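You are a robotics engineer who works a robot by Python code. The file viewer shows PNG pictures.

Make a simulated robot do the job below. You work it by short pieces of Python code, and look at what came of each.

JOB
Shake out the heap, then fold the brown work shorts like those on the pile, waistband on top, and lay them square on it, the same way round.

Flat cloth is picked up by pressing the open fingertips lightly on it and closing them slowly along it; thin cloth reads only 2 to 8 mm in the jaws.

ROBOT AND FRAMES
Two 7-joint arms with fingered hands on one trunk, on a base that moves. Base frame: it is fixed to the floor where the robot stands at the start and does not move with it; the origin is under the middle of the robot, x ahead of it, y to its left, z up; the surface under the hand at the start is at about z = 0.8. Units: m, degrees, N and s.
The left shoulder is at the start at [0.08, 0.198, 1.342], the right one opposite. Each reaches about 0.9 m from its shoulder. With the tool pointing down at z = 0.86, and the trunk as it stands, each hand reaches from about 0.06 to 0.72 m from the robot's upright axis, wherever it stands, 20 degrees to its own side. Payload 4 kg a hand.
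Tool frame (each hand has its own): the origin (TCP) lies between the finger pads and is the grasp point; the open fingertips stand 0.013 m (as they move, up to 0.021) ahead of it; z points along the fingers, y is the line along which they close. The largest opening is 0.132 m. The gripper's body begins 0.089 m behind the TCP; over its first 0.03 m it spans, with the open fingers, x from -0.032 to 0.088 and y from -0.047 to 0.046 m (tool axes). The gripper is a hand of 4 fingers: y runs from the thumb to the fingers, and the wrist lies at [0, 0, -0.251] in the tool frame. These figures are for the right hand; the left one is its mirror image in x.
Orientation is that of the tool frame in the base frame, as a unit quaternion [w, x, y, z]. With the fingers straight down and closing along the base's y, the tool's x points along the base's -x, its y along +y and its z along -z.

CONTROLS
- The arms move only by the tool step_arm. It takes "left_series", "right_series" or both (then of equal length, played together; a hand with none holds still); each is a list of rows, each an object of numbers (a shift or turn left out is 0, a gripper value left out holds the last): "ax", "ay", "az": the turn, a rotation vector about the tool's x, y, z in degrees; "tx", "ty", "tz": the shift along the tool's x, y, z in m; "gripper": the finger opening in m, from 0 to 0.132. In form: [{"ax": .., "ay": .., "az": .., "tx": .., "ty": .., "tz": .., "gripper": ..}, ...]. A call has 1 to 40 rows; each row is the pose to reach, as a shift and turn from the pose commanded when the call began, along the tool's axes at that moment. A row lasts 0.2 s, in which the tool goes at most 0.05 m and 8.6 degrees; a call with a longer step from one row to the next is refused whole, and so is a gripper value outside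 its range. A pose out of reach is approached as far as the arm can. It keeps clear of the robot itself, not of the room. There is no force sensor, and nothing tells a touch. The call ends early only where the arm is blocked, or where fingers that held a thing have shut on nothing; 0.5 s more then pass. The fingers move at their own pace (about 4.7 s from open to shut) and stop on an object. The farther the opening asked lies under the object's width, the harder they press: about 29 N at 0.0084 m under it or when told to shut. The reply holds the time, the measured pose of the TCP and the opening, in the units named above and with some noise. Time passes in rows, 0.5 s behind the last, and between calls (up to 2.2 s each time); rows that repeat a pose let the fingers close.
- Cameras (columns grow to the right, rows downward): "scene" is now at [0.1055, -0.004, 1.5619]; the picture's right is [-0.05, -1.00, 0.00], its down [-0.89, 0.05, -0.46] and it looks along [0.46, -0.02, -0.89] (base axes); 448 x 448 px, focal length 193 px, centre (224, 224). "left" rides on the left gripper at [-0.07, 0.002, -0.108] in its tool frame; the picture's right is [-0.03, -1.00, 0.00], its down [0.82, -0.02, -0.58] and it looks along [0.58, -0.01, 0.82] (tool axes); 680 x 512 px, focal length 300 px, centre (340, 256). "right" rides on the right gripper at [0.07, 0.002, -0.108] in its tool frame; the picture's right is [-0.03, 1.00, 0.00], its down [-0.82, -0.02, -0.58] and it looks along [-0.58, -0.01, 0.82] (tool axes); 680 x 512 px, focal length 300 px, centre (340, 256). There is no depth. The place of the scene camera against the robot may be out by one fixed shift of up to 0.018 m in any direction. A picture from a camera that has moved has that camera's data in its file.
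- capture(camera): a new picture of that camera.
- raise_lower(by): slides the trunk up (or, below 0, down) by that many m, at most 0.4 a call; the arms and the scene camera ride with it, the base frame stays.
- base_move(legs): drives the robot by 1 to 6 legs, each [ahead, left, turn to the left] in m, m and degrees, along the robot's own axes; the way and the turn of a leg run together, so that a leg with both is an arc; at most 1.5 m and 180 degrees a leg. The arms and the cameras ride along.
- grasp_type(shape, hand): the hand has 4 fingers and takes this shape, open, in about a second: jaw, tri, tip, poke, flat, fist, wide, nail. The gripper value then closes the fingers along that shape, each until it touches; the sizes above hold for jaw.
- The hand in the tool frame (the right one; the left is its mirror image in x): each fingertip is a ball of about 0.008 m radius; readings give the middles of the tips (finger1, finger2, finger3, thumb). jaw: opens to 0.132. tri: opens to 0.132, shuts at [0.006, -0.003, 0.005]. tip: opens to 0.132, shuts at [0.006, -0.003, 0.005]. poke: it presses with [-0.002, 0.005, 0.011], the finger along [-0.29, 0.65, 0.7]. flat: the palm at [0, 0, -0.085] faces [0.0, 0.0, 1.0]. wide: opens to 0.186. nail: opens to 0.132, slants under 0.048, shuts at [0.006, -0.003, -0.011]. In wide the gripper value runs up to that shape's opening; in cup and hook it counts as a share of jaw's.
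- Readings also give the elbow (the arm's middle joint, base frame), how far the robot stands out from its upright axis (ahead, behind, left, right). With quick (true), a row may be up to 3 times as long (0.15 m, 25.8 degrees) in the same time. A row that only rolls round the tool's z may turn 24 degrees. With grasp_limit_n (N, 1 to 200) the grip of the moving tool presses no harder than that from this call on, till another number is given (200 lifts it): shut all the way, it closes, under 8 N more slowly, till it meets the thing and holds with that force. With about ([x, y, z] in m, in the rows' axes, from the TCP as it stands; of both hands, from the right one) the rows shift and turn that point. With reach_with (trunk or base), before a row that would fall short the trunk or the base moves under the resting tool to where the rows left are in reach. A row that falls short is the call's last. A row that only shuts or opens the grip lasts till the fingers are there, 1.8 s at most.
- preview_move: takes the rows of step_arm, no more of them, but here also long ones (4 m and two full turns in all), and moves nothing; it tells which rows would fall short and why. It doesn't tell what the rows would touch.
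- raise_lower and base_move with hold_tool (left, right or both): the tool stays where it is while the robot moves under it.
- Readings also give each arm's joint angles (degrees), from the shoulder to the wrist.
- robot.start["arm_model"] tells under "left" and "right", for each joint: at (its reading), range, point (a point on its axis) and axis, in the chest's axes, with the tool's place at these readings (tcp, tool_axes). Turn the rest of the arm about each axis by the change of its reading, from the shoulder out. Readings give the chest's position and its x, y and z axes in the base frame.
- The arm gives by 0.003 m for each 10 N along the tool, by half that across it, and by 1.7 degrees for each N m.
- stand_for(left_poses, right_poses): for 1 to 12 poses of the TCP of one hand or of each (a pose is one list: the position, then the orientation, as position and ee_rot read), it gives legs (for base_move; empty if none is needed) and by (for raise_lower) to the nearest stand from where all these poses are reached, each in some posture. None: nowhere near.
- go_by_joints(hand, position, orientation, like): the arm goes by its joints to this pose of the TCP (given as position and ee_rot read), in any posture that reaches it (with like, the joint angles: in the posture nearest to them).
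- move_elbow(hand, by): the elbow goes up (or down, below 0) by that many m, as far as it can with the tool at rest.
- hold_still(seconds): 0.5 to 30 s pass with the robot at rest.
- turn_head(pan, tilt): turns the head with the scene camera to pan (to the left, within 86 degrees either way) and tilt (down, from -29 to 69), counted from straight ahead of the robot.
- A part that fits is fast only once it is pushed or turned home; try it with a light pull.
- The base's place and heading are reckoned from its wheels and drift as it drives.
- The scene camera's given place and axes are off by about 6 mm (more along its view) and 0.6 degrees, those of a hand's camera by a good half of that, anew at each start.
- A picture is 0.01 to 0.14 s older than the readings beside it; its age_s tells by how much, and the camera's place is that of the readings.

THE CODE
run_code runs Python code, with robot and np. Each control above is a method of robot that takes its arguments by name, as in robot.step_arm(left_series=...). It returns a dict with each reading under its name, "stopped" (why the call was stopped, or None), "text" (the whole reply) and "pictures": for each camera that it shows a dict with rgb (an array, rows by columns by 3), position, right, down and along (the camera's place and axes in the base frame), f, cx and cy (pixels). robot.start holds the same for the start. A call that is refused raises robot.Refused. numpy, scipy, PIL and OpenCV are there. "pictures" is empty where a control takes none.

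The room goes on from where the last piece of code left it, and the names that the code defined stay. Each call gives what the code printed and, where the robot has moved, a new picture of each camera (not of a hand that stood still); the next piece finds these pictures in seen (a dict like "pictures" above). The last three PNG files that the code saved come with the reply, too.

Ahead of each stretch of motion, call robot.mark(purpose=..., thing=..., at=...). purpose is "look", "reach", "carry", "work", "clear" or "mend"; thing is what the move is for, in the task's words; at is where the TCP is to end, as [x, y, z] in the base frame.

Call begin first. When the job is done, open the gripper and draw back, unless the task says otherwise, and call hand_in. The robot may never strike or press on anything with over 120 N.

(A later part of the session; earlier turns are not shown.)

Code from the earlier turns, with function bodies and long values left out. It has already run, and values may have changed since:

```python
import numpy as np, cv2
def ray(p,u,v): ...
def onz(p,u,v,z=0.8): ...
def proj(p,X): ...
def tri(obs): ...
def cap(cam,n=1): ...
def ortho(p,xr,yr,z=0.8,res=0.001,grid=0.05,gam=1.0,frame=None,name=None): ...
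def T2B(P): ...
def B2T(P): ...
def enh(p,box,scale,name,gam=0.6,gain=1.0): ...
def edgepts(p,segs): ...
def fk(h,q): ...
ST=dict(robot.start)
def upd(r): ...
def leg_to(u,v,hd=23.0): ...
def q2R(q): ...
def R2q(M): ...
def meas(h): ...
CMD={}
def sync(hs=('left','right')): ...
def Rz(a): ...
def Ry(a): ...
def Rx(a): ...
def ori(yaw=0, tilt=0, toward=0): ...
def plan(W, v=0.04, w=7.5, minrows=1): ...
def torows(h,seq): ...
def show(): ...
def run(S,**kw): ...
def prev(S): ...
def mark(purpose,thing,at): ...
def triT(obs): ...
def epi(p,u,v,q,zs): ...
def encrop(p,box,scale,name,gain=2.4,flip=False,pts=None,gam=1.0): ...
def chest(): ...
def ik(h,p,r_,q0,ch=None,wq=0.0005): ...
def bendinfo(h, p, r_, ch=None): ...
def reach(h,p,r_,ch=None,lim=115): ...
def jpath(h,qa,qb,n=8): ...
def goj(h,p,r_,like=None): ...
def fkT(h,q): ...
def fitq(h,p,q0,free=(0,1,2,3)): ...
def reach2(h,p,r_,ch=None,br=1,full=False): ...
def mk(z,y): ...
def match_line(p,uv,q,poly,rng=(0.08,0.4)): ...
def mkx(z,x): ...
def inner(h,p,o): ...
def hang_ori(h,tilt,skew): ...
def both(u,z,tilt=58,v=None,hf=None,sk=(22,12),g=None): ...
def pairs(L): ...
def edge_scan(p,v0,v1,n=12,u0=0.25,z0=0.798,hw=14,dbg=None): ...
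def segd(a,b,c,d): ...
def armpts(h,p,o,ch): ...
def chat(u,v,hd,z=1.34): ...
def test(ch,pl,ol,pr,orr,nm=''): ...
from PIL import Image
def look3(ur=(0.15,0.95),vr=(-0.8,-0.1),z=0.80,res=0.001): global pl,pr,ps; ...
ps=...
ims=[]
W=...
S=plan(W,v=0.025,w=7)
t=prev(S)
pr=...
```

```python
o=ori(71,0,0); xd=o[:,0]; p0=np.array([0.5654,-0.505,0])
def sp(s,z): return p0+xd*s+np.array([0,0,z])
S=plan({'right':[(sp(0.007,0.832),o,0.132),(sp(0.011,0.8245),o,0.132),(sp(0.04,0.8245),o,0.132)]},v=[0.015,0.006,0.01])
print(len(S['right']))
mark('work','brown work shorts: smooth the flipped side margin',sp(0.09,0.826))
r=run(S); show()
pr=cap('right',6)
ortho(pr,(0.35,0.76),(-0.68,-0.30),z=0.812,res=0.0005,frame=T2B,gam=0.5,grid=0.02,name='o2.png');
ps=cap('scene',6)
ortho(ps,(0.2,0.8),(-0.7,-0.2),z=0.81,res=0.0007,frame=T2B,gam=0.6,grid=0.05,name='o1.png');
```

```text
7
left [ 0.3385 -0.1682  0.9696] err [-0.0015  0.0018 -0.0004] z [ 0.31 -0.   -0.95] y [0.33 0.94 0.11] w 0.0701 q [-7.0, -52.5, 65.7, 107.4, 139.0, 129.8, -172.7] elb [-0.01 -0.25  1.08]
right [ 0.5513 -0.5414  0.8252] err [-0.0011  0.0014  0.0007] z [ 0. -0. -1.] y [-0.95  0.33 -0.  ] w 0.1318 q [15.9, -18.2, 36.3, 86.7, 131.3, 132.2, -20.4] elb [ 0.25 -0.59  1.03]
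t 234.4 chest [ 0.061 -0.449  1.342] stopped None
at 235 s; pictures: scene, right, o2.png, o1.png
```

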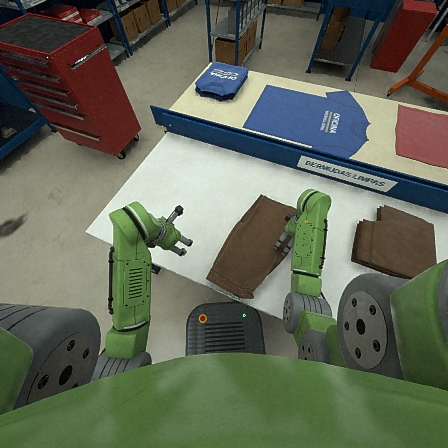

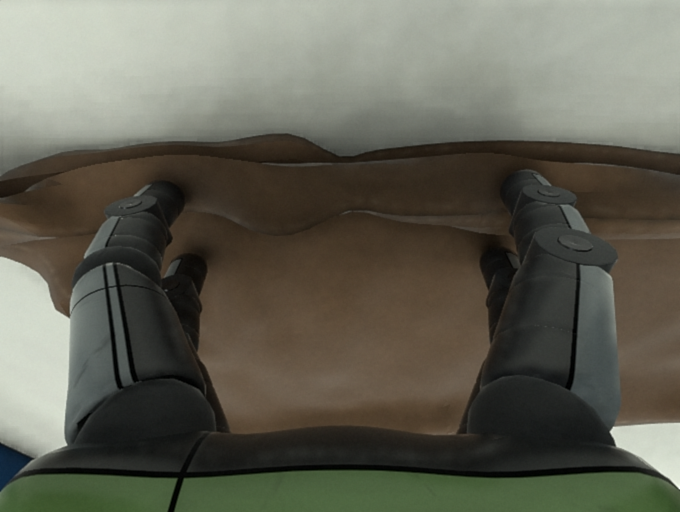

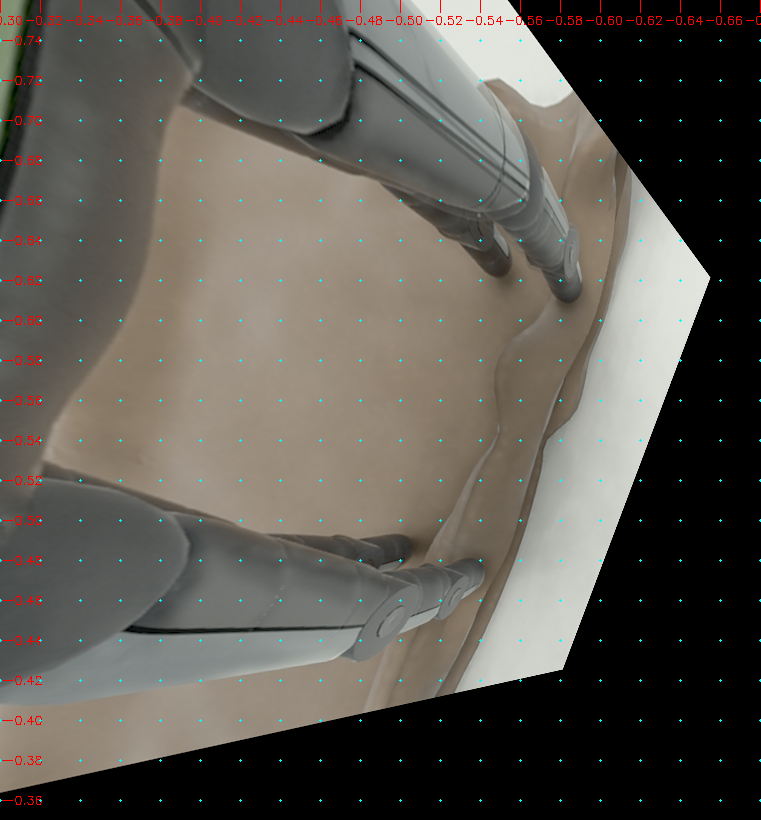

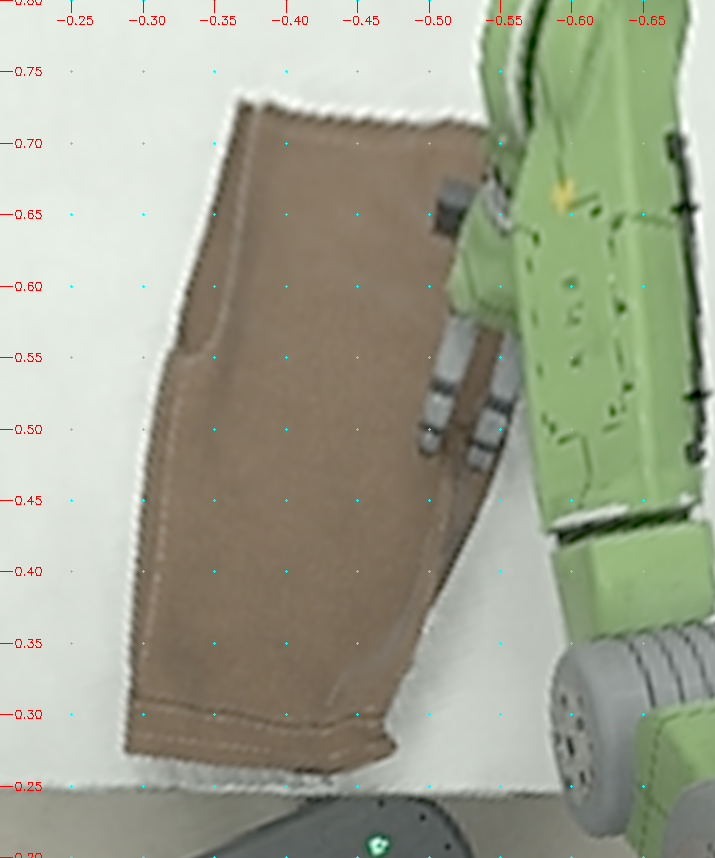

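```python
S=plan({'right':[(sp(0.075,0.8238),o,0.132),(sp(0.108,0.8238),o,0.132),(sp(0.125,0.845),o,0.132)]},v=[0.012,0.012,0.014])
print(len(S['right']))
r=run(S); show()
pr=cap('right',6)
ortho(pr,(0.3,0.76),(-0.68,-0.30),z=0.812,res=0.0005,frame=T2B,gam=0.5,grid=0.02,name='o2.png');
ps=cap('scene',6)
ortho(ps,(0.2,0.8),(-0.7,-0.2),z=0.81,res=0.0007,frame=T2B,gam=0.6,grid=0.05,name='o1.png');
```

```text
8
left [ 0.3386 -0.1684  0.9696] err [-0.0014  0.0016 -0.0004] z [ 0.31 -0.   -0.95] y [0.33 0.94 0.11] w 0.0701 q [-7.0, -52.5, 65.7, 107.4, 139.0, 129.8, -172.7] elb [-0.01 -0.25  1.08]
right [ 0.5242 -0.6222  0.8454] err [-0.0005  0.001   0.0004] z [ 0. -0. -1.] y [-0.94  0.33 -0.  ] w 0.1318 q [30.0, -26.6, 42.8, 91.3, 128.2, 136.7, -37.5] elb [ 0.22 -0.6   1.04]
t 237.0 chest [ 0.061 -0.449  1.342] stopped None
at 237 s; pictures: scene, right, o2.png, o1.png
```

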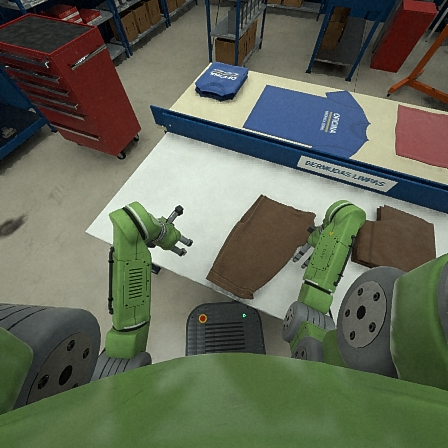

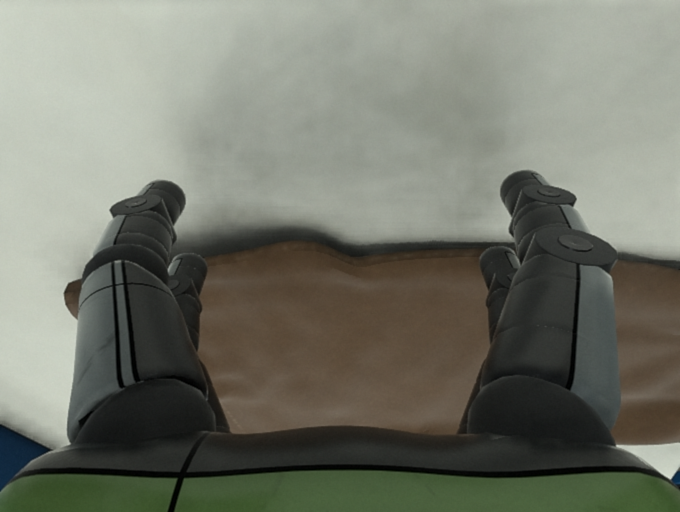

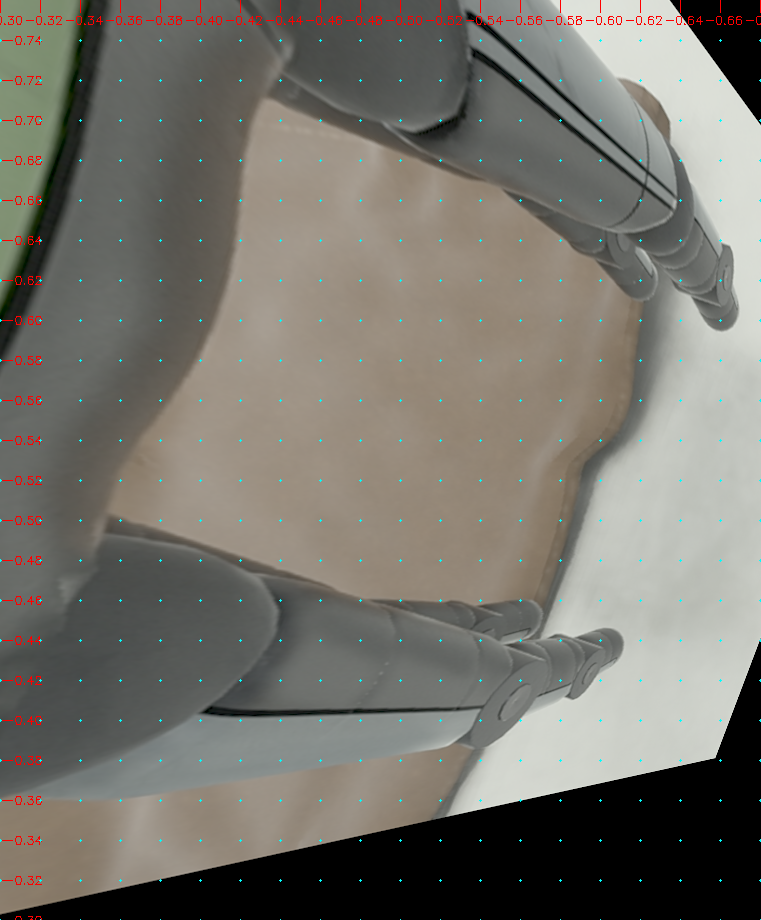

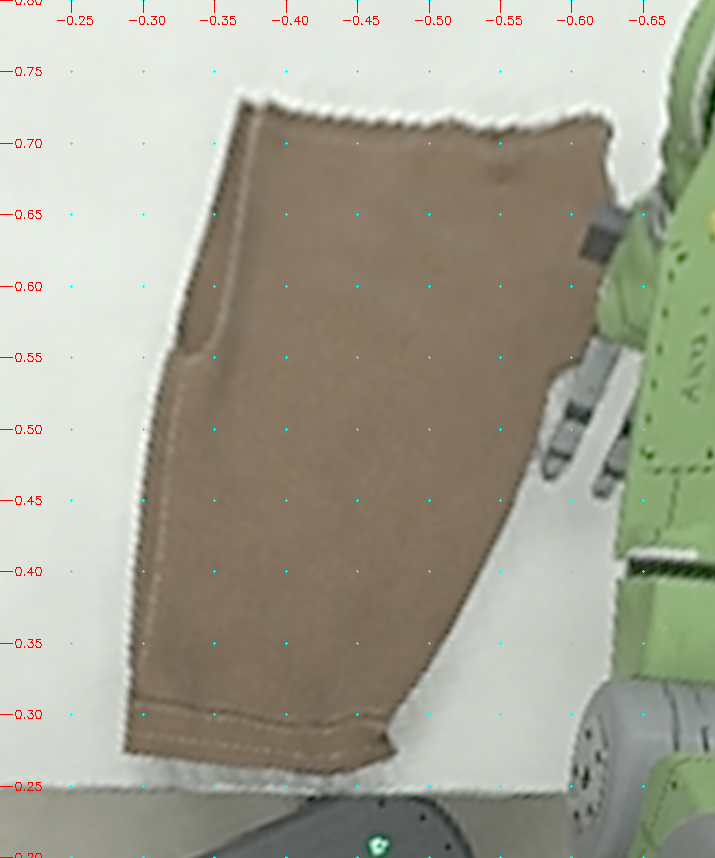

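```python
print(ST['left_fingertips'],ST['right_fingertips'])
og=ori(83.5,6,-6.5)
W={'right':[((0.44,-0.54,0.895),ori(76,2,0),0.04),((0.31,-0.41,0.89),ori(82,5,-6.5),0.04),((0.284,-0.386,0.862),og,0.04)]}
for w in W['right']: test(chest(),CMD['left'][0],CMD['left'][1],w[0],w[1])
S=plan(W,v=[0.03,0.03,0.015],w=7)
print(len(S['right']))
t=prev(S); print(t)
if t.startswith('every'):
    mark('reach','brown work shorts: waistband',(0.284,-0.386,0.8165))
    r=run(S); show()
    pr=cap('right',8)
    print(ST['right_fingertips'])
    print(np.round(B2T(pr['position']),3))
    encrop(pr,(0,0,680,400),1.5,'a.png',gain=2.6)
    ortho(pr,(0.2,0.45),(-0.54,-0.24),z=0.808,res=0.0004,frame=T2B,gam=0.5,grid=0.02,name='o2.png');
    ps=cap('scene',8)
    ortho(ps,(0.2,0.95),(-1.15,-0.25),z=0.81,res=0.001,frame=T2B,gam=0.6,grid=0.05,name='o1.png');
```

```text
[[-0.0184, 0.0433, 0.005], [0.0173, 0.0429, 0.0048], [0.0188, -0.0433, 0.005], [-0.0196, -0.0429, 0.0049]] [[0.0175, 0.0736, 0.005], [-0.0172, 0.0742, 0.0056], [-0.0183, -0.0739, 0.0044], [0.0182, -0.0747, 0.0055]]
 L 24.1 1.06 [  -8.  -61.   76.  101.  143.  123. -168.] wristL [ 0.3   0.17 -0.13] R 19.7 1.06 0.296 [ 11. -50.  55. 105. 125. 141. -26.] clear 0.383
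 L 24.1 1.06 [  -8.  -61.   76.  101.  143.  123. -168.] wristL [ 0.3   0.17 -0.13] R 19.4 1.06 0.285 [-44. -44.  40. 118. 116. 147.  16.] clear 0.238
 L 24.1 1.06 [  -8.  -61.   76.  101.  143.  123. -168.] wristL [ 0.3   0.17 -0.13] R 24.4 1.05 0.315 [-54. -39.  34. 115. 119. 142.  28.] clear 0.214
14
every row is in reach
right fingertips at the last pose, as now bent (base frame): [[0.346, -0.281, 0.849], [0.336, -0.247, 0.849], [0.477, -0.205, 0.865], [0.487, -0.239, 0.864]]
STOPPED clock: 238.7
left_position: [0.3778, -0.0226, 0.9695]
left_ee_rot: [0.147, -0.025, 0.987, 0.057]
left_width: 0.0701
left_shape: jaw
left_fingertips: [[-0.0184, 0.0433, 0.005], [0.0173, 0.0429, 0.0048], [0.0188, -0.0433, 0.005], [-0.0196, -0.0429, 0.0049]]
left_joint angles: [-7.0, -54.6, 68.7, 105.8, 139.8, 128.5, -171.9]
left_elbow: [0.091, -0.239, 1.088]
right_position: [0.648, -0.3363, 0.8893]
right_ee_rot: [-0.012, 0.751, -0.661, 0.01]
right_width: 0.0606
right_shape: jaw
right_fingertips: [[0.0179, 0.0352, 0.0054], [-0.0187, 0.0323, 0.005], [-0.0178, -0.0314, 0.0045], [0.0176, -0.0429, 0.0061]]
right_joint angles: [17.1, -38.5, 45.1, 108.2, 118.1, 149.3, -38.0]
right_elbow: [0.389, -0.488, 1.045]
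right joints allow a turn about the tool's z of: [220.0, -20.0]
trunk travel left (down, up): [-0.749, 0.091]
robot x, y, heading: [0.2293, -0.3947, 47.9]
stands out: [0.43, 0.28, 0.28, 0.35]
chest position: [0.232, -0.3893, 1.3392]
chest axes: [[0.6691, 0.7432, -0.0011], [-0.7432, 0.6691, 0.0005], [0.0011, 0.0005, 1.0]]
head pan, tilt: [-3.0, 62.7]
stopped in row 5 (right hand): the arm was blocked (arm near the robot's body); the commanded pose is now the measured one
left [ 0.3389 -0.1684  0.9695] err [-0.0011  0.0016 -0.0005] z [ 0.31 -0.   -0.95] y [0.33 0.94 0.11] w 0.0701 q [-7.0, -54.6, 68.7, 105.8, 139.8, 128.5, -171.9] elb [-0.01 -0.26  1.09]
right [ 0.4651 -0.5628  0.8893] err [0. 0. 0.] z [ 0.03 -0.01 -1.  ] y [-0.96  0.27 -0.03] w 0.0606 q [17.1, -38.5, 45.1, 108.2, 118.1, 149.3, -38.0] elb [ 0.17 -0.6   1.04]
t 238.7 chest [ 0.061 -0.449  1.339] stopped stopped in row 5 (right hand): the arm was blocked (arm near the robot's body); the commanded pose is now the measured one
[[0.0179, 0.0352, 0.0054], [-0.0187, 0.0323, 0.005], [-0.0178, -0.0314, 0.0045], [0.0176, -0.0429, 0.0061]]
[ 0.44  -0.629  0.997]
at 239 s; pictures: scene, right, a.png, o2.png, o1.png
```

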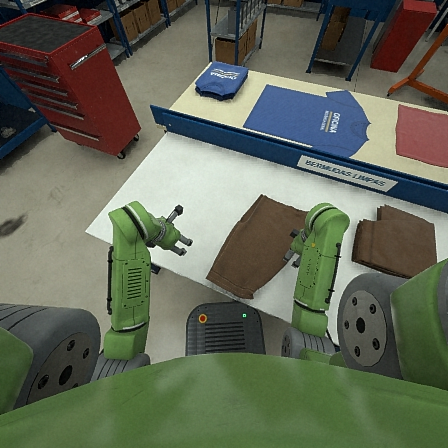

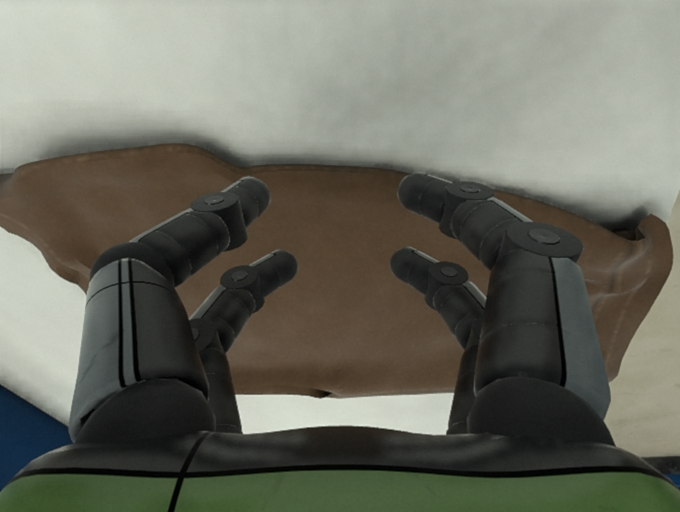

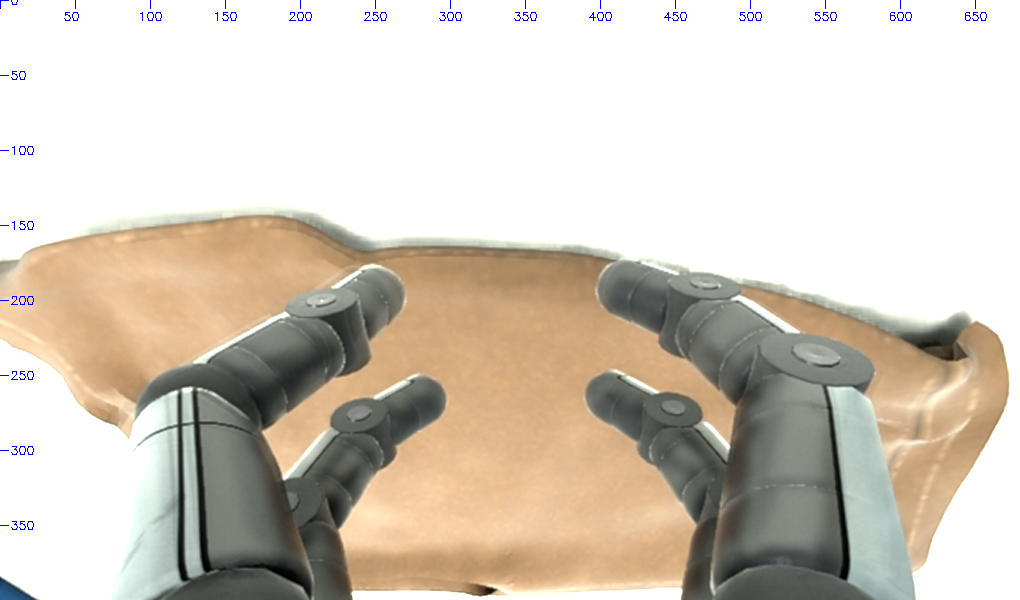

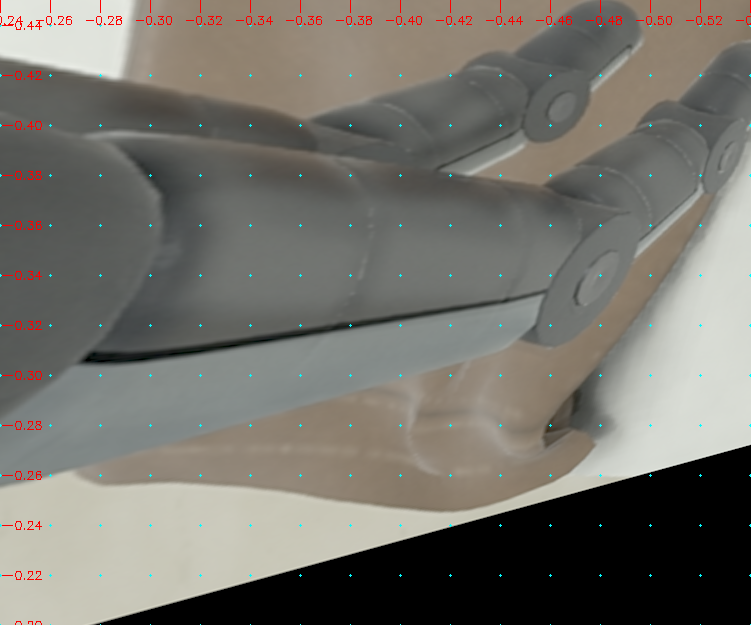

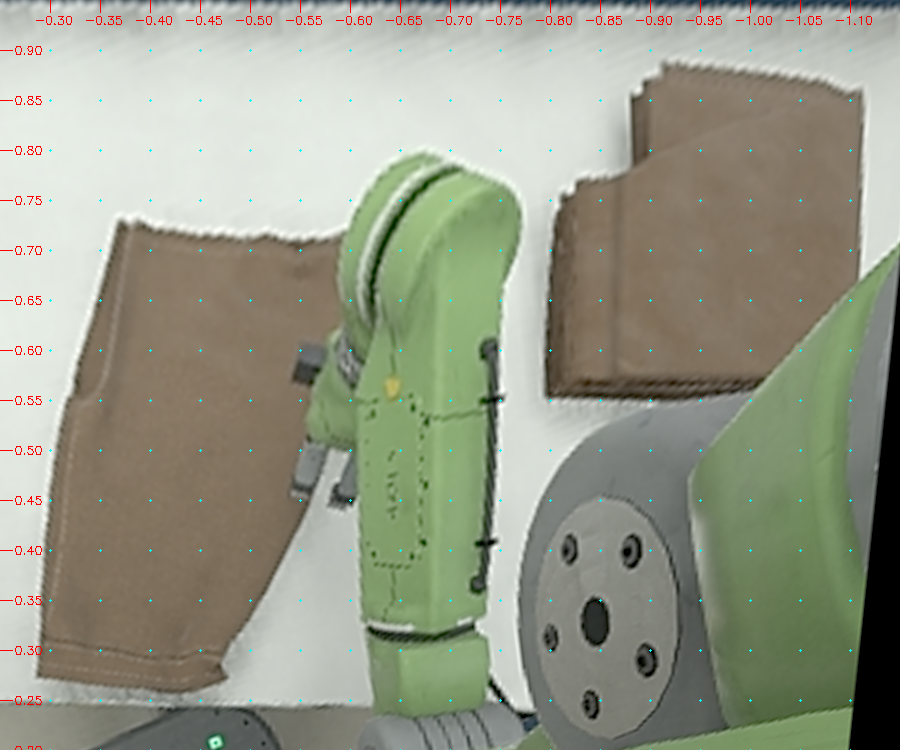

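```python
W={'right':[((0.465,-0.48,0.885),ori(77,2,0),0.04),((0.39,-0.395,0.88),ori(81,4,-6.5),0.04),((0.284,-0.386,0.865),og,0.04)]}
S=plan(W,v=[0.025,0.025,0.02],w=7)
c,Rc=chest()
for p_,o_,g in S['right'][::2]:
    f,A,q=armpts('right',p_,o_,chest()); print(np.round(p_,3),q,[np.round(Rc.T@(a-c),2).tolist() for a in A[:4]])
t=prev(S); print(t)
```

```text
[ 0.465 -0.537  0.888] [ 11. -47.  60.  97. 126. 139. -25.] [[0.08, -0.2, 0.0], [-0.04, -0.17, -0.11], [0.03, -0.19, -0.27], [0.32, -0.25, -0.2]]
[ 0.465 -0.491  0.886] [  1. -44.  59.  95. 126. 139. -16.] [[0.08, -0.2, 0.0], [-0.04, -0.19, -0.12], [0.04, -0.2, -0.27], [0.34, -0.2, -0.2]]
[ 0.453 -0.447  0.884] [ -8. -42.  59.  93. 126. 138.  -8.] [[0.08, -0.2, 0.0], [-0.03, -0.21, -0.12], [0.05, -0.2, -0.28], [0.35, -0.16, -0.2]]
[ 0.415 -0.407  0.882] [-21. -41.  55.  97. 124. 139.   1.] [[0.08, -0.2, 0.0], [-0.02, -0.24, -0.13], [0.05, -0.21, -0.28], [0.33, -0.1, -0.21]]
[ 0.378 -0.393  0.879] [-30. -40.  49. 103. 121. 141.   7.] [[0.08, -0.2, 0.0], [-0.02, -0.25, -0.13], [0.04, -0.22, -0.29], [0.29, -0.07, -0.21]]
[ 0.342 -0.389  0.874] [-39. -40.  43. 109. 119. 142.  14.] [[0.08, -0.2, 0.0], [-0.01, -0.26, -0.13], [0.03, -0.24, -0.29], [0.26, -0.05, -0.21]]
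[ 0.304 -0.386  0.868] [-49. -40.  38. 113. 118. 143.  22.] [[0.08, -0.2, 0.0], [0.01, -0.28, -0.13], [0.03, -0.26, -0.3], [0.23, -0.03, -0.22]]
every row is in reach
right fingertips at the last pose, as now bent (base frame): [[0.389, -0.27, 0.856], [0.38, -0.235, 0.856], [0.435, -0.219, 0.863], [0.449, -0.252, 0.863]]
at 239 s; pictures: scene
```

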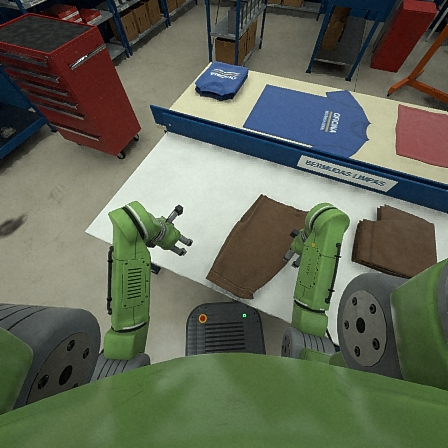

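```python
mark('reach','brown work shorts: waistband',(0.284,-0.386,0.8165))
r=run(S); show()
pr=cap('right',8)
print(ST['right_fingertips'])
print(np.round(B2T(pr['position']),3))
encrop(pr,(0,0,680,400),1.5,'a.png',gain=2.6)
ortho(pr,(0.2,0.45),(-0.54,-0.24),z=0.808,res=0.0004,frame=T2B,gam=0.5,grid=0.02,name='o2.png');
ps=cap('scene',8)
ortho(ps,(0.2,0.95),(-1.15,-0.25),z=0.81,res=0.001,frame=T2B,gam=0.6,grid=0.05,name='o1.png');
```

```text
left [ 0.3381 -0.1683  0.9697] err [-0.0019  0.0017 -0.0003] z [ 0.31 -0.   -0.95] y [0.33 0.94 0.11] w 0.0701 q [-7.0, -54.6, 68.7, 105.8, 139.8, 128.5, -171.9] elb [-0.01 -0.26  1.09]
right [ 0.2834 -0.3865  0.8652] err [-0.0006 -0.0005  0.0002] z [ 0.1  -0.01 -0.99] y [-0.99  0.11 -0.1 ] w 0.0399 q [-53.9, -33.6, 25.9, 120.9, 113.4, 148.0, 22.6] elb [ 0.2  -0.67  1.03]
t 243.1 chest [ 0.06  -0.449  1.339] stopped None
[[0.0181, 0.0276, 0.0054], [-0.0174, 0.0275, 0.0049], [-0.0181, -0.0284, 0.0052], [0.0175, -0.0271, 0.0044]]
[ 0.263 -0.455  0.972]
at 243 s; pictures: scene, right, a.png, o2.png, o1.png
```

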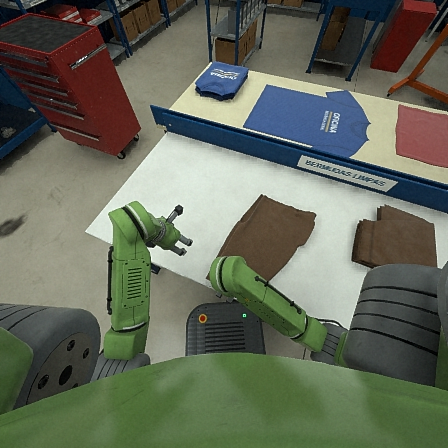

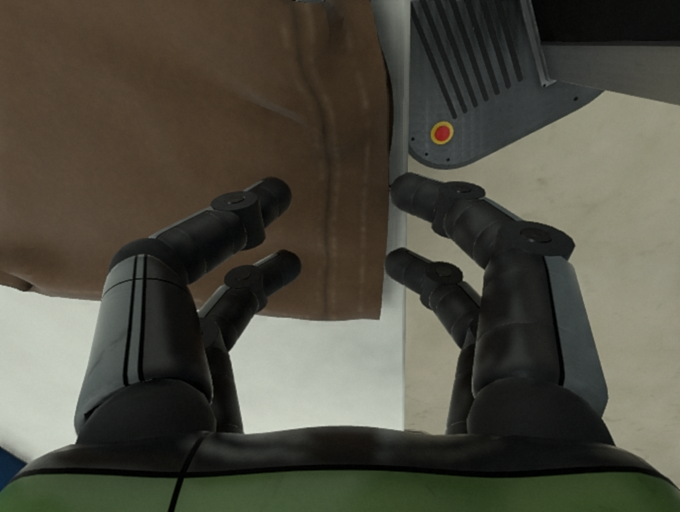

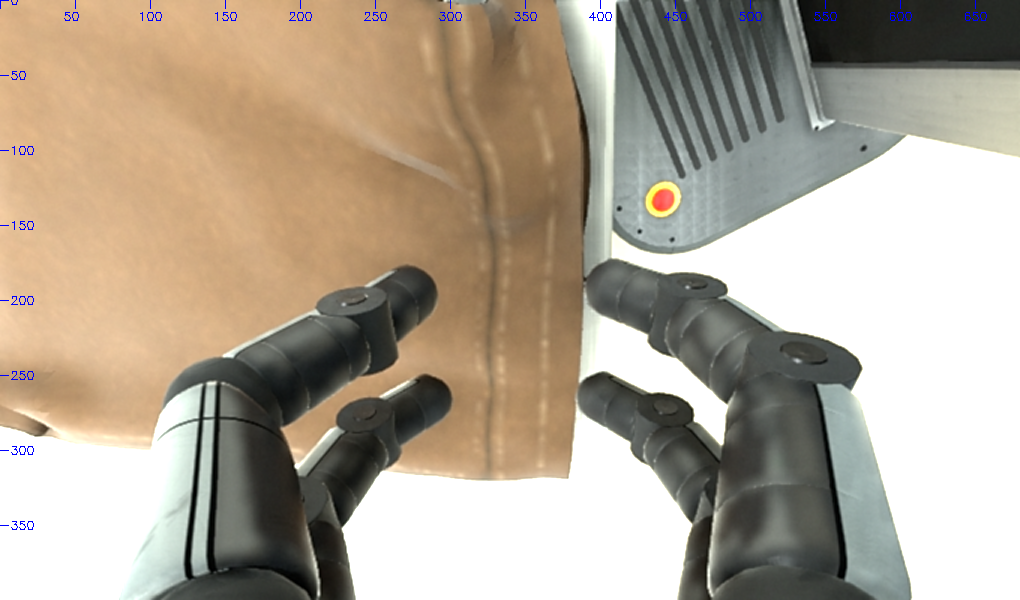

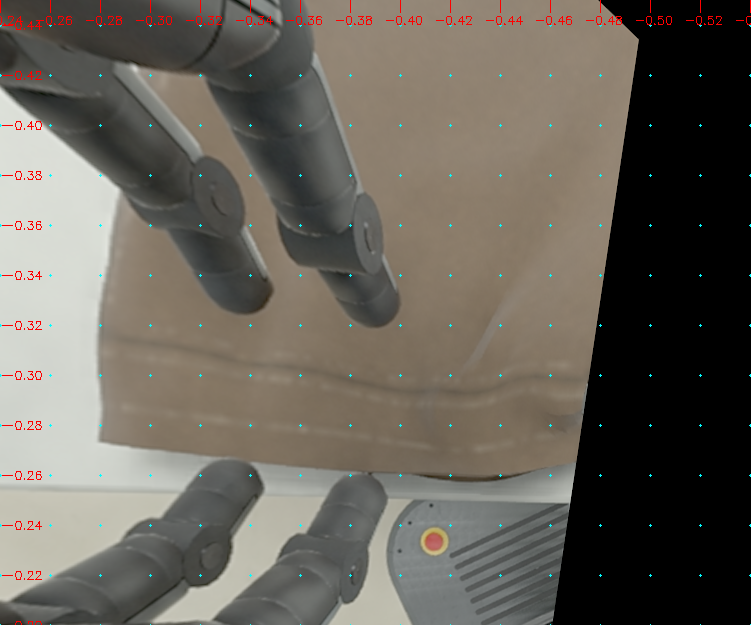

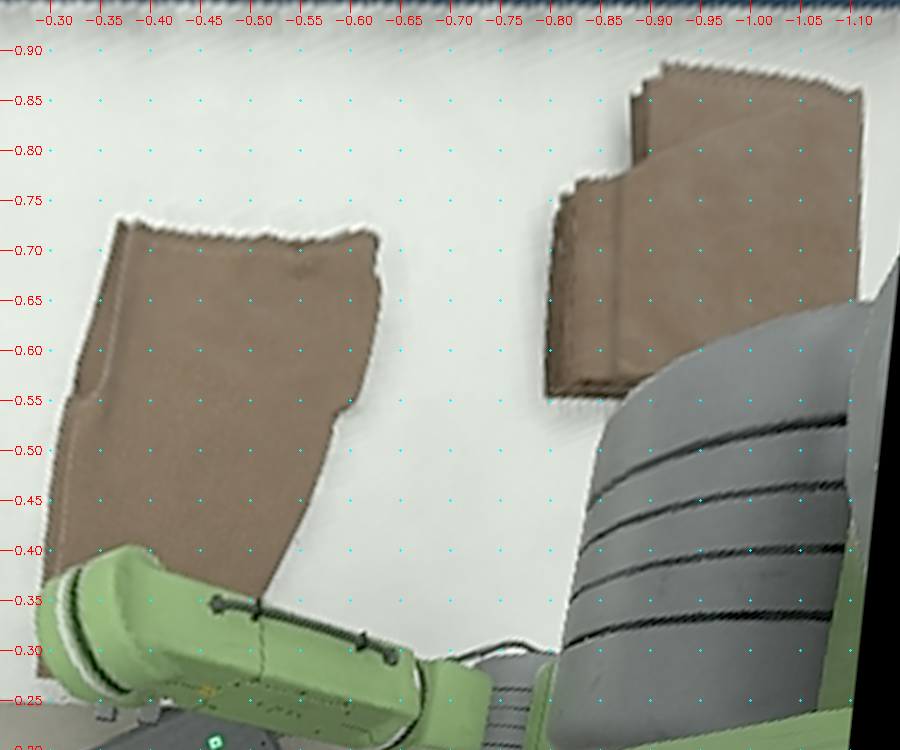

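```python
ax=np.array([np.cos(np.radians(-6.5)),np.sin(np.radians(-6.5)),0])
g0=np.array([0.2815,-0.379,0])
S=plan({'right':[(g0+[0,0,0.832],og,0.04),(g0+[0,0,0.8155],og,0.04)]},v=[0.018,0.007])
gs=[0.035,0.030,0.025,0.020,0.015,0.010,0.004,0.0,0.0,0.0]
for i,g in enumerate(gs):
    f=min((i+1)/8,1); S['right'].append((g0+ax*0.014*f+[0,0,0.8155-0.0015*f],og,g))
mark('reach','brown work shorts: waistband',g0+ax*0.014+[0,0,0.814])
r=run(S); show()
pr=cap('right',6)
print(ST['right_fingertips'])
encrop(pr,(150,60,530,400),2.6,'a.png',gain=2.8)
```

```text
left [ 0.3376 -0.1683  0.9698] err [-0.0024  0.0017 -0.0002] z [ 0.31 -0.   -0.95] y [0.33 0.94 0.11] w 0.0701 q [-7.0, -54.6, 68.7, 105.8, 139.8, 128.4, -171.9] elb [-0.01 -0.26  1.09]
right [ 0.2938 -0.38    0.816 ] err [-0.0016  0.0006  0.002 ] z [ 0.1  -0.01 -0.99] y [-0.99  0.11 -0.1 ] w 0.015 q [-51.5, -28.0, 15.4, 118.1, 125.4, 132.2, 32.9] elb [ 0.2  -0.67  1.02]
t 246.1 chest [ 0.06  -0.449  1.339] stopped None
[[0.018, 0.0056, 0.0], [-0.0181, 0.0091, 0.002], [-0.0181, -0.0071, 0.0007], [0.0181, -0.0101, 0.0035]]
at 246 s; pictures: scene, right, a.png
```

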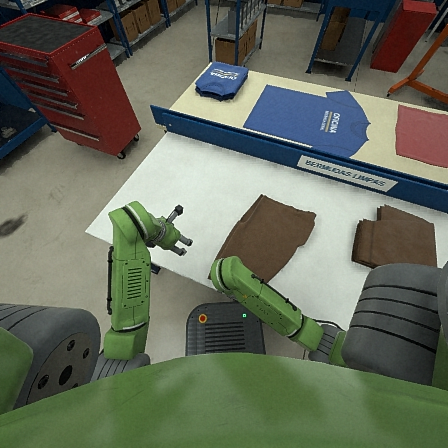

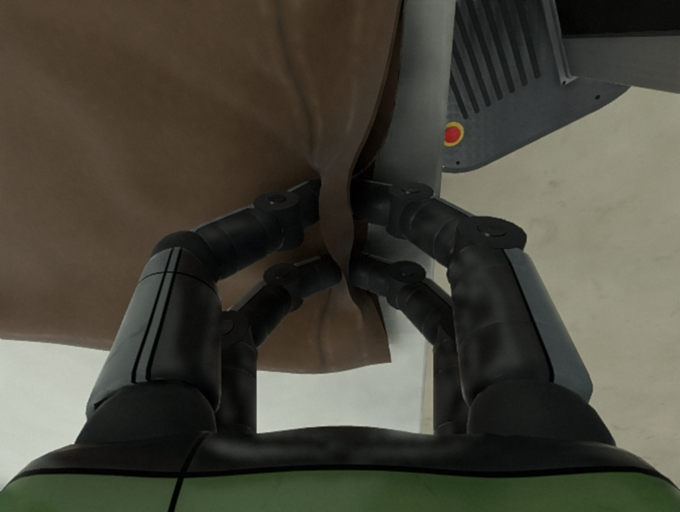

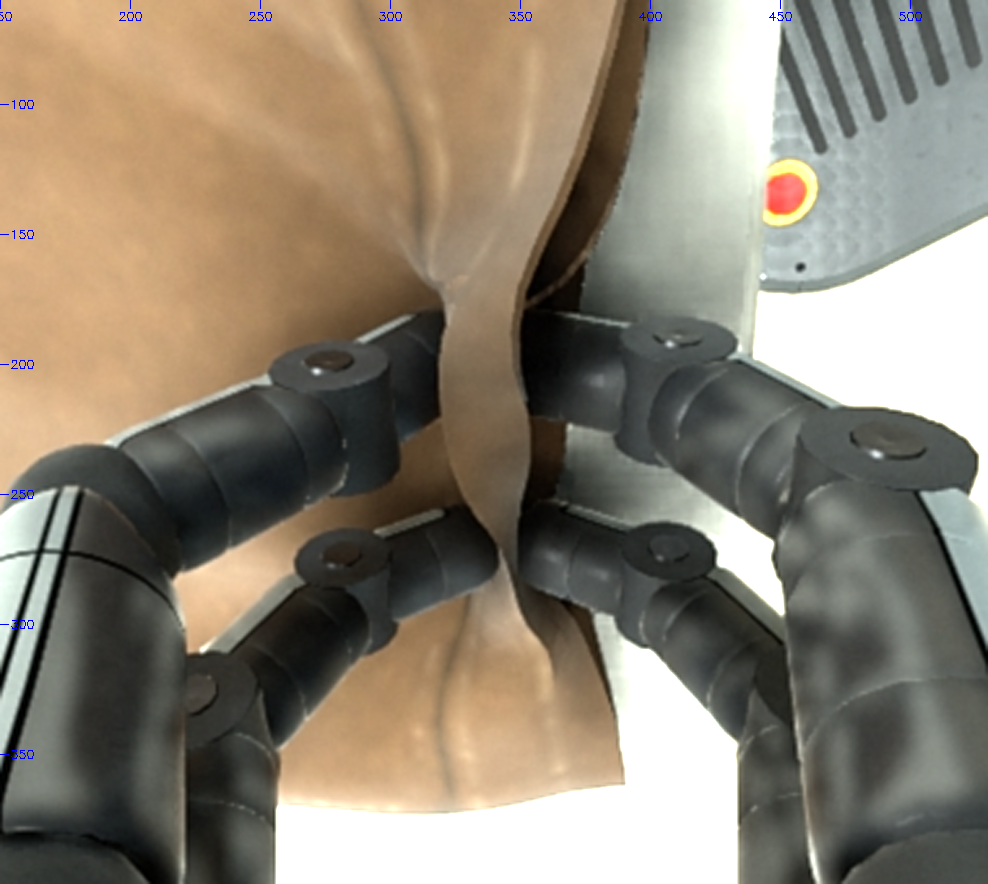

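```python
S=plan({'right':[(np.array([0.305,-0.381,0.842]),og,None),(np.array([0.325,-0.383,0.872]),og,None)]},v=[0.012,0.018])
mark('work','brown work shorts: fold waistband over the legs',(0.78,-0.435,0.84))
r=run(S); show()
pr=cap('right',6)
print(ST['right_fingertips'])
encrop(pr,(100,0,580,400),2.0,'a.png',gain=2.8)
pl=cap('left',4)
encrop(pl,(380,0,680,300),3,'b.png',gain=2.8)
```

```text
left [ 0.3382 -0.1681  0.9696] err [-0.0018  0.0019 -0.0004] z [ 0.31 -0.   -0.95] y [0.33 0.94 0.11] w 0.0701 q [-7.0, -54.6, 68.7, 105.8, 139.8, 128.5, -171.9] elb [-0.01 -0.26  1.09]
right [ 0.3244 -0.3823  0.8723] err [-0.0006  0.0007  0.0003] z [ 0.1  -0.01 -0.99] y [-0.99  0.11 -0.1 ] w 0.0146 q [-44.0, -31.9, 28.7, 118.1, 112.6, 149.2, 11.6] elb [ 0.19 -0.65  1.03]
t 247.6 chest [ 0.06  -0.449  1.339] stopped None
[[0.018, 0.0056, 0.0], [-0.0181, 0.0091, 0.002], [-0.0176, -0.0068, 0.0018], [0.0181, -0.0101, 0.0035]]
at 248 s; pictures: scene, right, a.png, b.png
```

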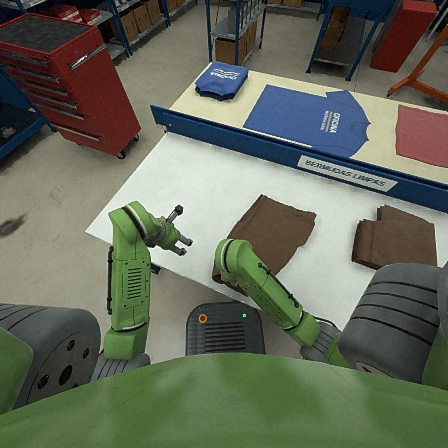

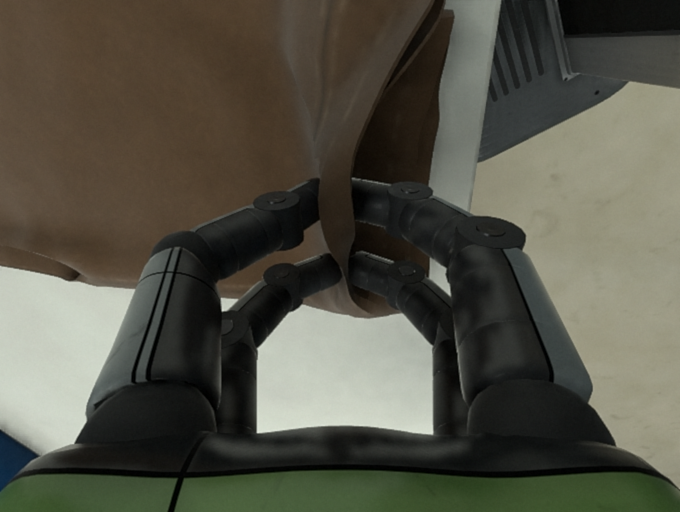

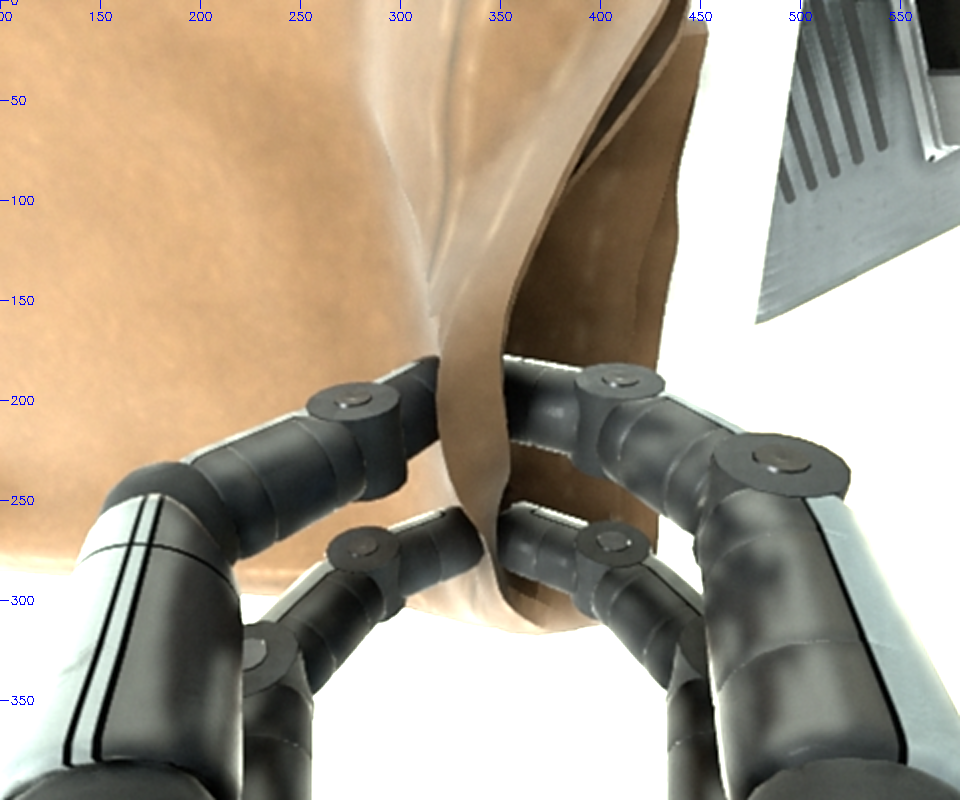

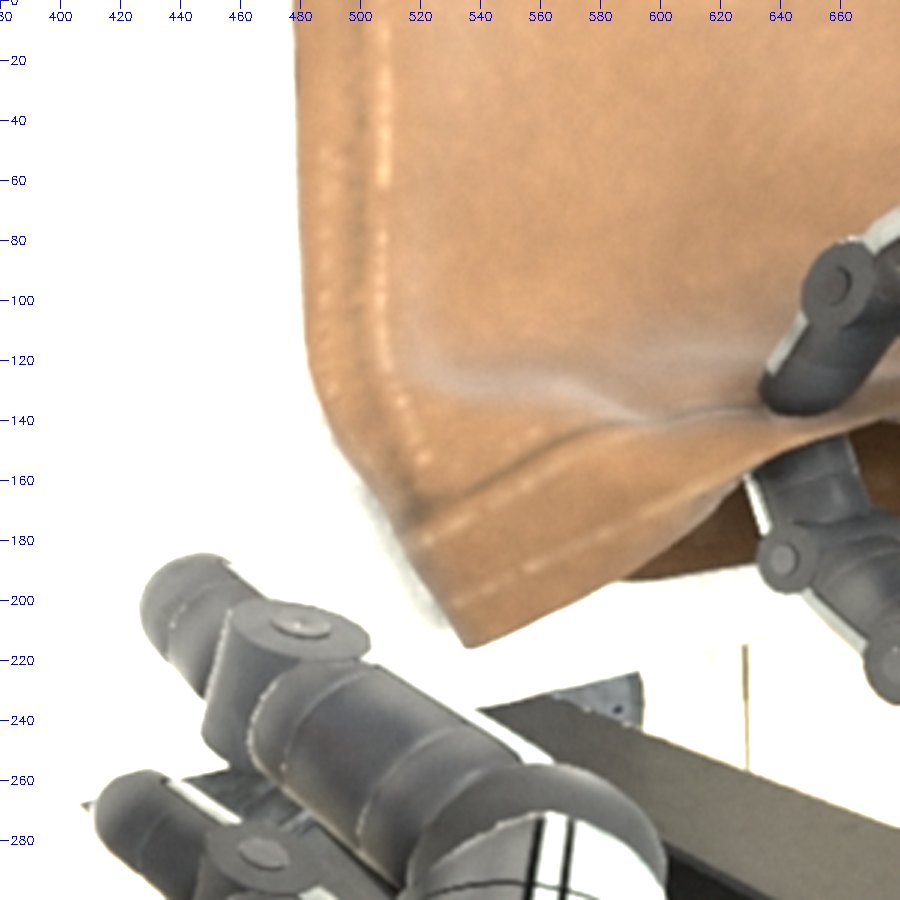

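```python
cam=np.array([0.07,0.002,-0.108]); rt=np.array([-0.03,1,0]); dn=np.array([-0.82,-0.02,-0.58]); al=np.array([-0.58,-0.01,0.82])
def bp(u,v,x):
    d=al+rt*(u-340)/300+dn*(v-256)/300; return np.round(cam+d*(x-cam[0])/d[0],4)
for nm,t_,j1,j2 in [('0.0707',(443,191),(498,192),(570,243)),('0.04',(408,190),(461,190),(535,235)),('0.132',(520,188),(549,194),(574,244)),('0',(352,195),(409,190),(488,231))]:
    print(nm,bp(*t_,0.018),bp(*j1,0.028),bp(*j2,0.03))
for tilt,op in [(20,0.09),(25,0.07),(16,0.11)]:
    o=ori(83.5,tilt,-6.5); h=op/2+0.008
    for un,zn in [(0.205,0.783),(0.24,0.783),(0.245,0.82)]:
        p_=np.array([un,-0.375,zn])-o[:,1]*h-o[:,2]*0.005
        far=p_-o[:,1]*h+o[:,2]*0.005
        f,A,q=armpts('right',p_,o,chest()); c,Rc=chest()
        S=plan({'right':[(p_,o,None)]}); t=robot.preview_move(right_series=torows('right',S['right']))['text']
        print(tilt,op,np.round(p_,3),'far',np.round(far,3),f['m'],q,np.round(Rc.T@(A[3]-c),2),t[:160].replace('\n',' | '))
```

```text
0.0707 [0.018  0.0446 0.0112] [ 0.028   0.054  -0.0138] [ 0.03    0.0554 -0.0484]
0.04 [0.018  0.0303 0.0132] [ 0.028   0.0426 -0.0113] [ 0.03    0.0493 -0.0445]
0.132 [0.018 0.077 0.012] [ 0.028   0.0692 -0.0165] [ 0.03    0.056  -0.0489]
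0 [0.018  0.0063 0.0097] [ 0.028   0.0252 -0.0101] [ 0.03    0.0388 -0.042 ]
20 0.09 [ 0.253 -0.38   0.806] far [ 0.304 -0.386  0.819] 31.7 [-77. -30.  20. 110. 110. 135.  54.] [ 0.13  0.03 -0.3 ] every row is in reach | right fingertips at the last pose, as now bent (base frame): [[0.381, -0.27, 0.804], [0.368, -0.236, 0.801], [0.383, -0.232, 0.806], [0.39
20 0.09 [ 0.288 -0.38   0.806] far [ 0.339 -0.386  0.819] 34.6 [-68. -28.  16. 114. 113. 130.  48.] [ 0.16  0.01 -0.3 ] every row is in reach | right fingertips at the last pose, as now bent (base frame): [[0.413, -0.257, 0.804], [0.401, -0.223, 0.801], [0.415, -0.219, 0.806], [0.4
20 0.09 [ 0.293 -0.38   0.843] far [ 0.344 -0.386  0.856] 27.8 [-67. -34.  27. 113. 107. 138.  40.] [ 0.17  0.01 -0.26] every row is in reach | right fingertips at the last pose, as now bent (base frame): [[0.418, -0.255, 0.841], [0.405, -0.221, 0.838], [0.42, -0.217, 0.843], [0.43
25 0.07 [ 0.242 -0.379  0.806] far [ 0.282 -0.384  0.819] 28.9 [-84. -32.  27. 103. 104. 138.  58.] [ 0.1   0.04 -0.31] every row is in reach | right fingertips at the last pose, as now bent (base frame): [[0.37, -0.273, 0.803], [0.358, -0.239, 0.8], [0.372, -0.235, 0.807], [0.385,
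25 0.07 [ 0.277 -0.379  0.806] far [ 0.317 -0.384  0.819] 32.1 [-76. -30.  21. 108. 106. 133.  53.] [ 0.13  0.03 -0.31] every row is in reach | right fingertips at the last pose, as now bent (base frame): [[0.402, -0.26, 0.803], [0.39, -0.226, 0.8], [0.404, -0.222, 0.807], [0.417, 
25 0.07 [ 0.282 -0.379  0.843] far [ 0.322 -0.384  0.856] 26.0 [-75. -35.  31. 109. 100. 141.  44.] [ 0.14  0.03 -0.27] every row is in reach | right fingertips at the last pose, as now bent (base frame): [[0.407, -0.258, 0.84], [0.395, -0.224, 0.837], [0.409, -0.22, 0.844], [0.422
16 0.11 [ 0.264 -0.382  0.805] far [ 0.325 -0.389  0.818] 33.4 [-70. -28.  14. 116. 115. 132.  50.] [ 0.15  0.01 -0.29] every row is in reach | right fingertips at the last pose, as now bent (base frame): [[0.391, -0.267, 0.804], [0.379, -0.233, 0.801], [0.394, -0.229, 0.805], [0.4
16 0.11 [ 0.299 -0.382  0.805] far [ 0.36  -0.389  0.818] 34.3 [-61. -28.  15. 116. 118. 128.  44.] [ 0.19 -0.   -0.29] every row is in reach | right fingertips at the last pose, as now bent (base frame): [[0.423, -0.254, 0.804], [0.411, -0.22, 0.801], [0.426, -0.215, 0.805], [0.43
16 0.11 [ 0.304 -0.382  0.842] far [ 0.365 -0.389  0.855] 29.3 [-60. -34.  25. 115. 112. 136.  35.] [ 0.19 -0.01 -0.26] every row is in reach | right fingertips at the last pose, as now bent (base frame): [[0.428, -0.252, 0.841], [0.416, -0.218, 0.838], [0.43, -0.213, 0.842], [0.44
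at 248 s; pictures: scene
```

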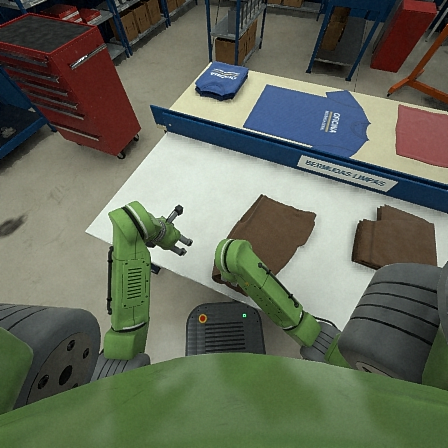

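```python
g1=np.array([0.2955,-0.3805,0.8142])
S=plan({'right':[(np.array([0.306,-0.381,0.842]),og,None),(g1,og,None)]},v=[0.018,0.009])
save=CMD['right']; CMD['right']=(g1,og)
S2=plan({'right':[(g1-ax*0.046,og,None)]},v=0.008); CMD['right']=save
S['right']+=S2['right']
t=prev(S); print(t)
if t.startswith('every'):
    mark('mend','brown work shorts: slide the waistband over the table edge',g1-ax*0.046)
    r=run(S); show()
    pr=cap('right',6)
    encrop(pr,(100,0,580,400),2.0,'a.png',gain=2.8)
    pl=cap('left',4)
    encrop(pl,(380,0,680,300),3,'b.png',gain=2.8)
    ps=cap('scene',8)
    ortho(ps,(0.15,0.8),(-0.7,-0.2),z=0.81,res=0.0008,frame=T2B,gam=0.6,grid=0.05,name='o1.png');
```

```text
every row is in reach
right fingertips at the last pose, as now bent (base frame): [[0.376, -0.267, 0.814], [0.363, -0.233, 0.811], [0.378, -0.229, 0.813], [0.391, -0.262, 0.812]]
left [ 0.3382 -0.1683  0.9696] err [-0.0018  0.0017 -0.0004] z [ 0.31 -0.   -0.95] y [0.33 0.94 0.11] w 0.0701 q [-7.0, -54.6, 68.7, 105.8, 139.8, 128.4, -171.9] elb [-0.01 -0.26  1.09]
right [ 0.2502 -0.3746  0.816 ] err [0.0004 0.0007 0.0018] z [ 0.11 -0.01 -0.99] y [-0.99  0.11 -0.11] w 0.0146 q [-63.3, -27.6, 14.4, 118.8, 123.6, 134.3, 43.0] elb [ 0.21 -0.67  1.02]
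t 250.5 chest [ 0.06  -0.449  1.339] stopped None
at 251 s; pictures: scene, right, a.png, b.png, o1.png
```

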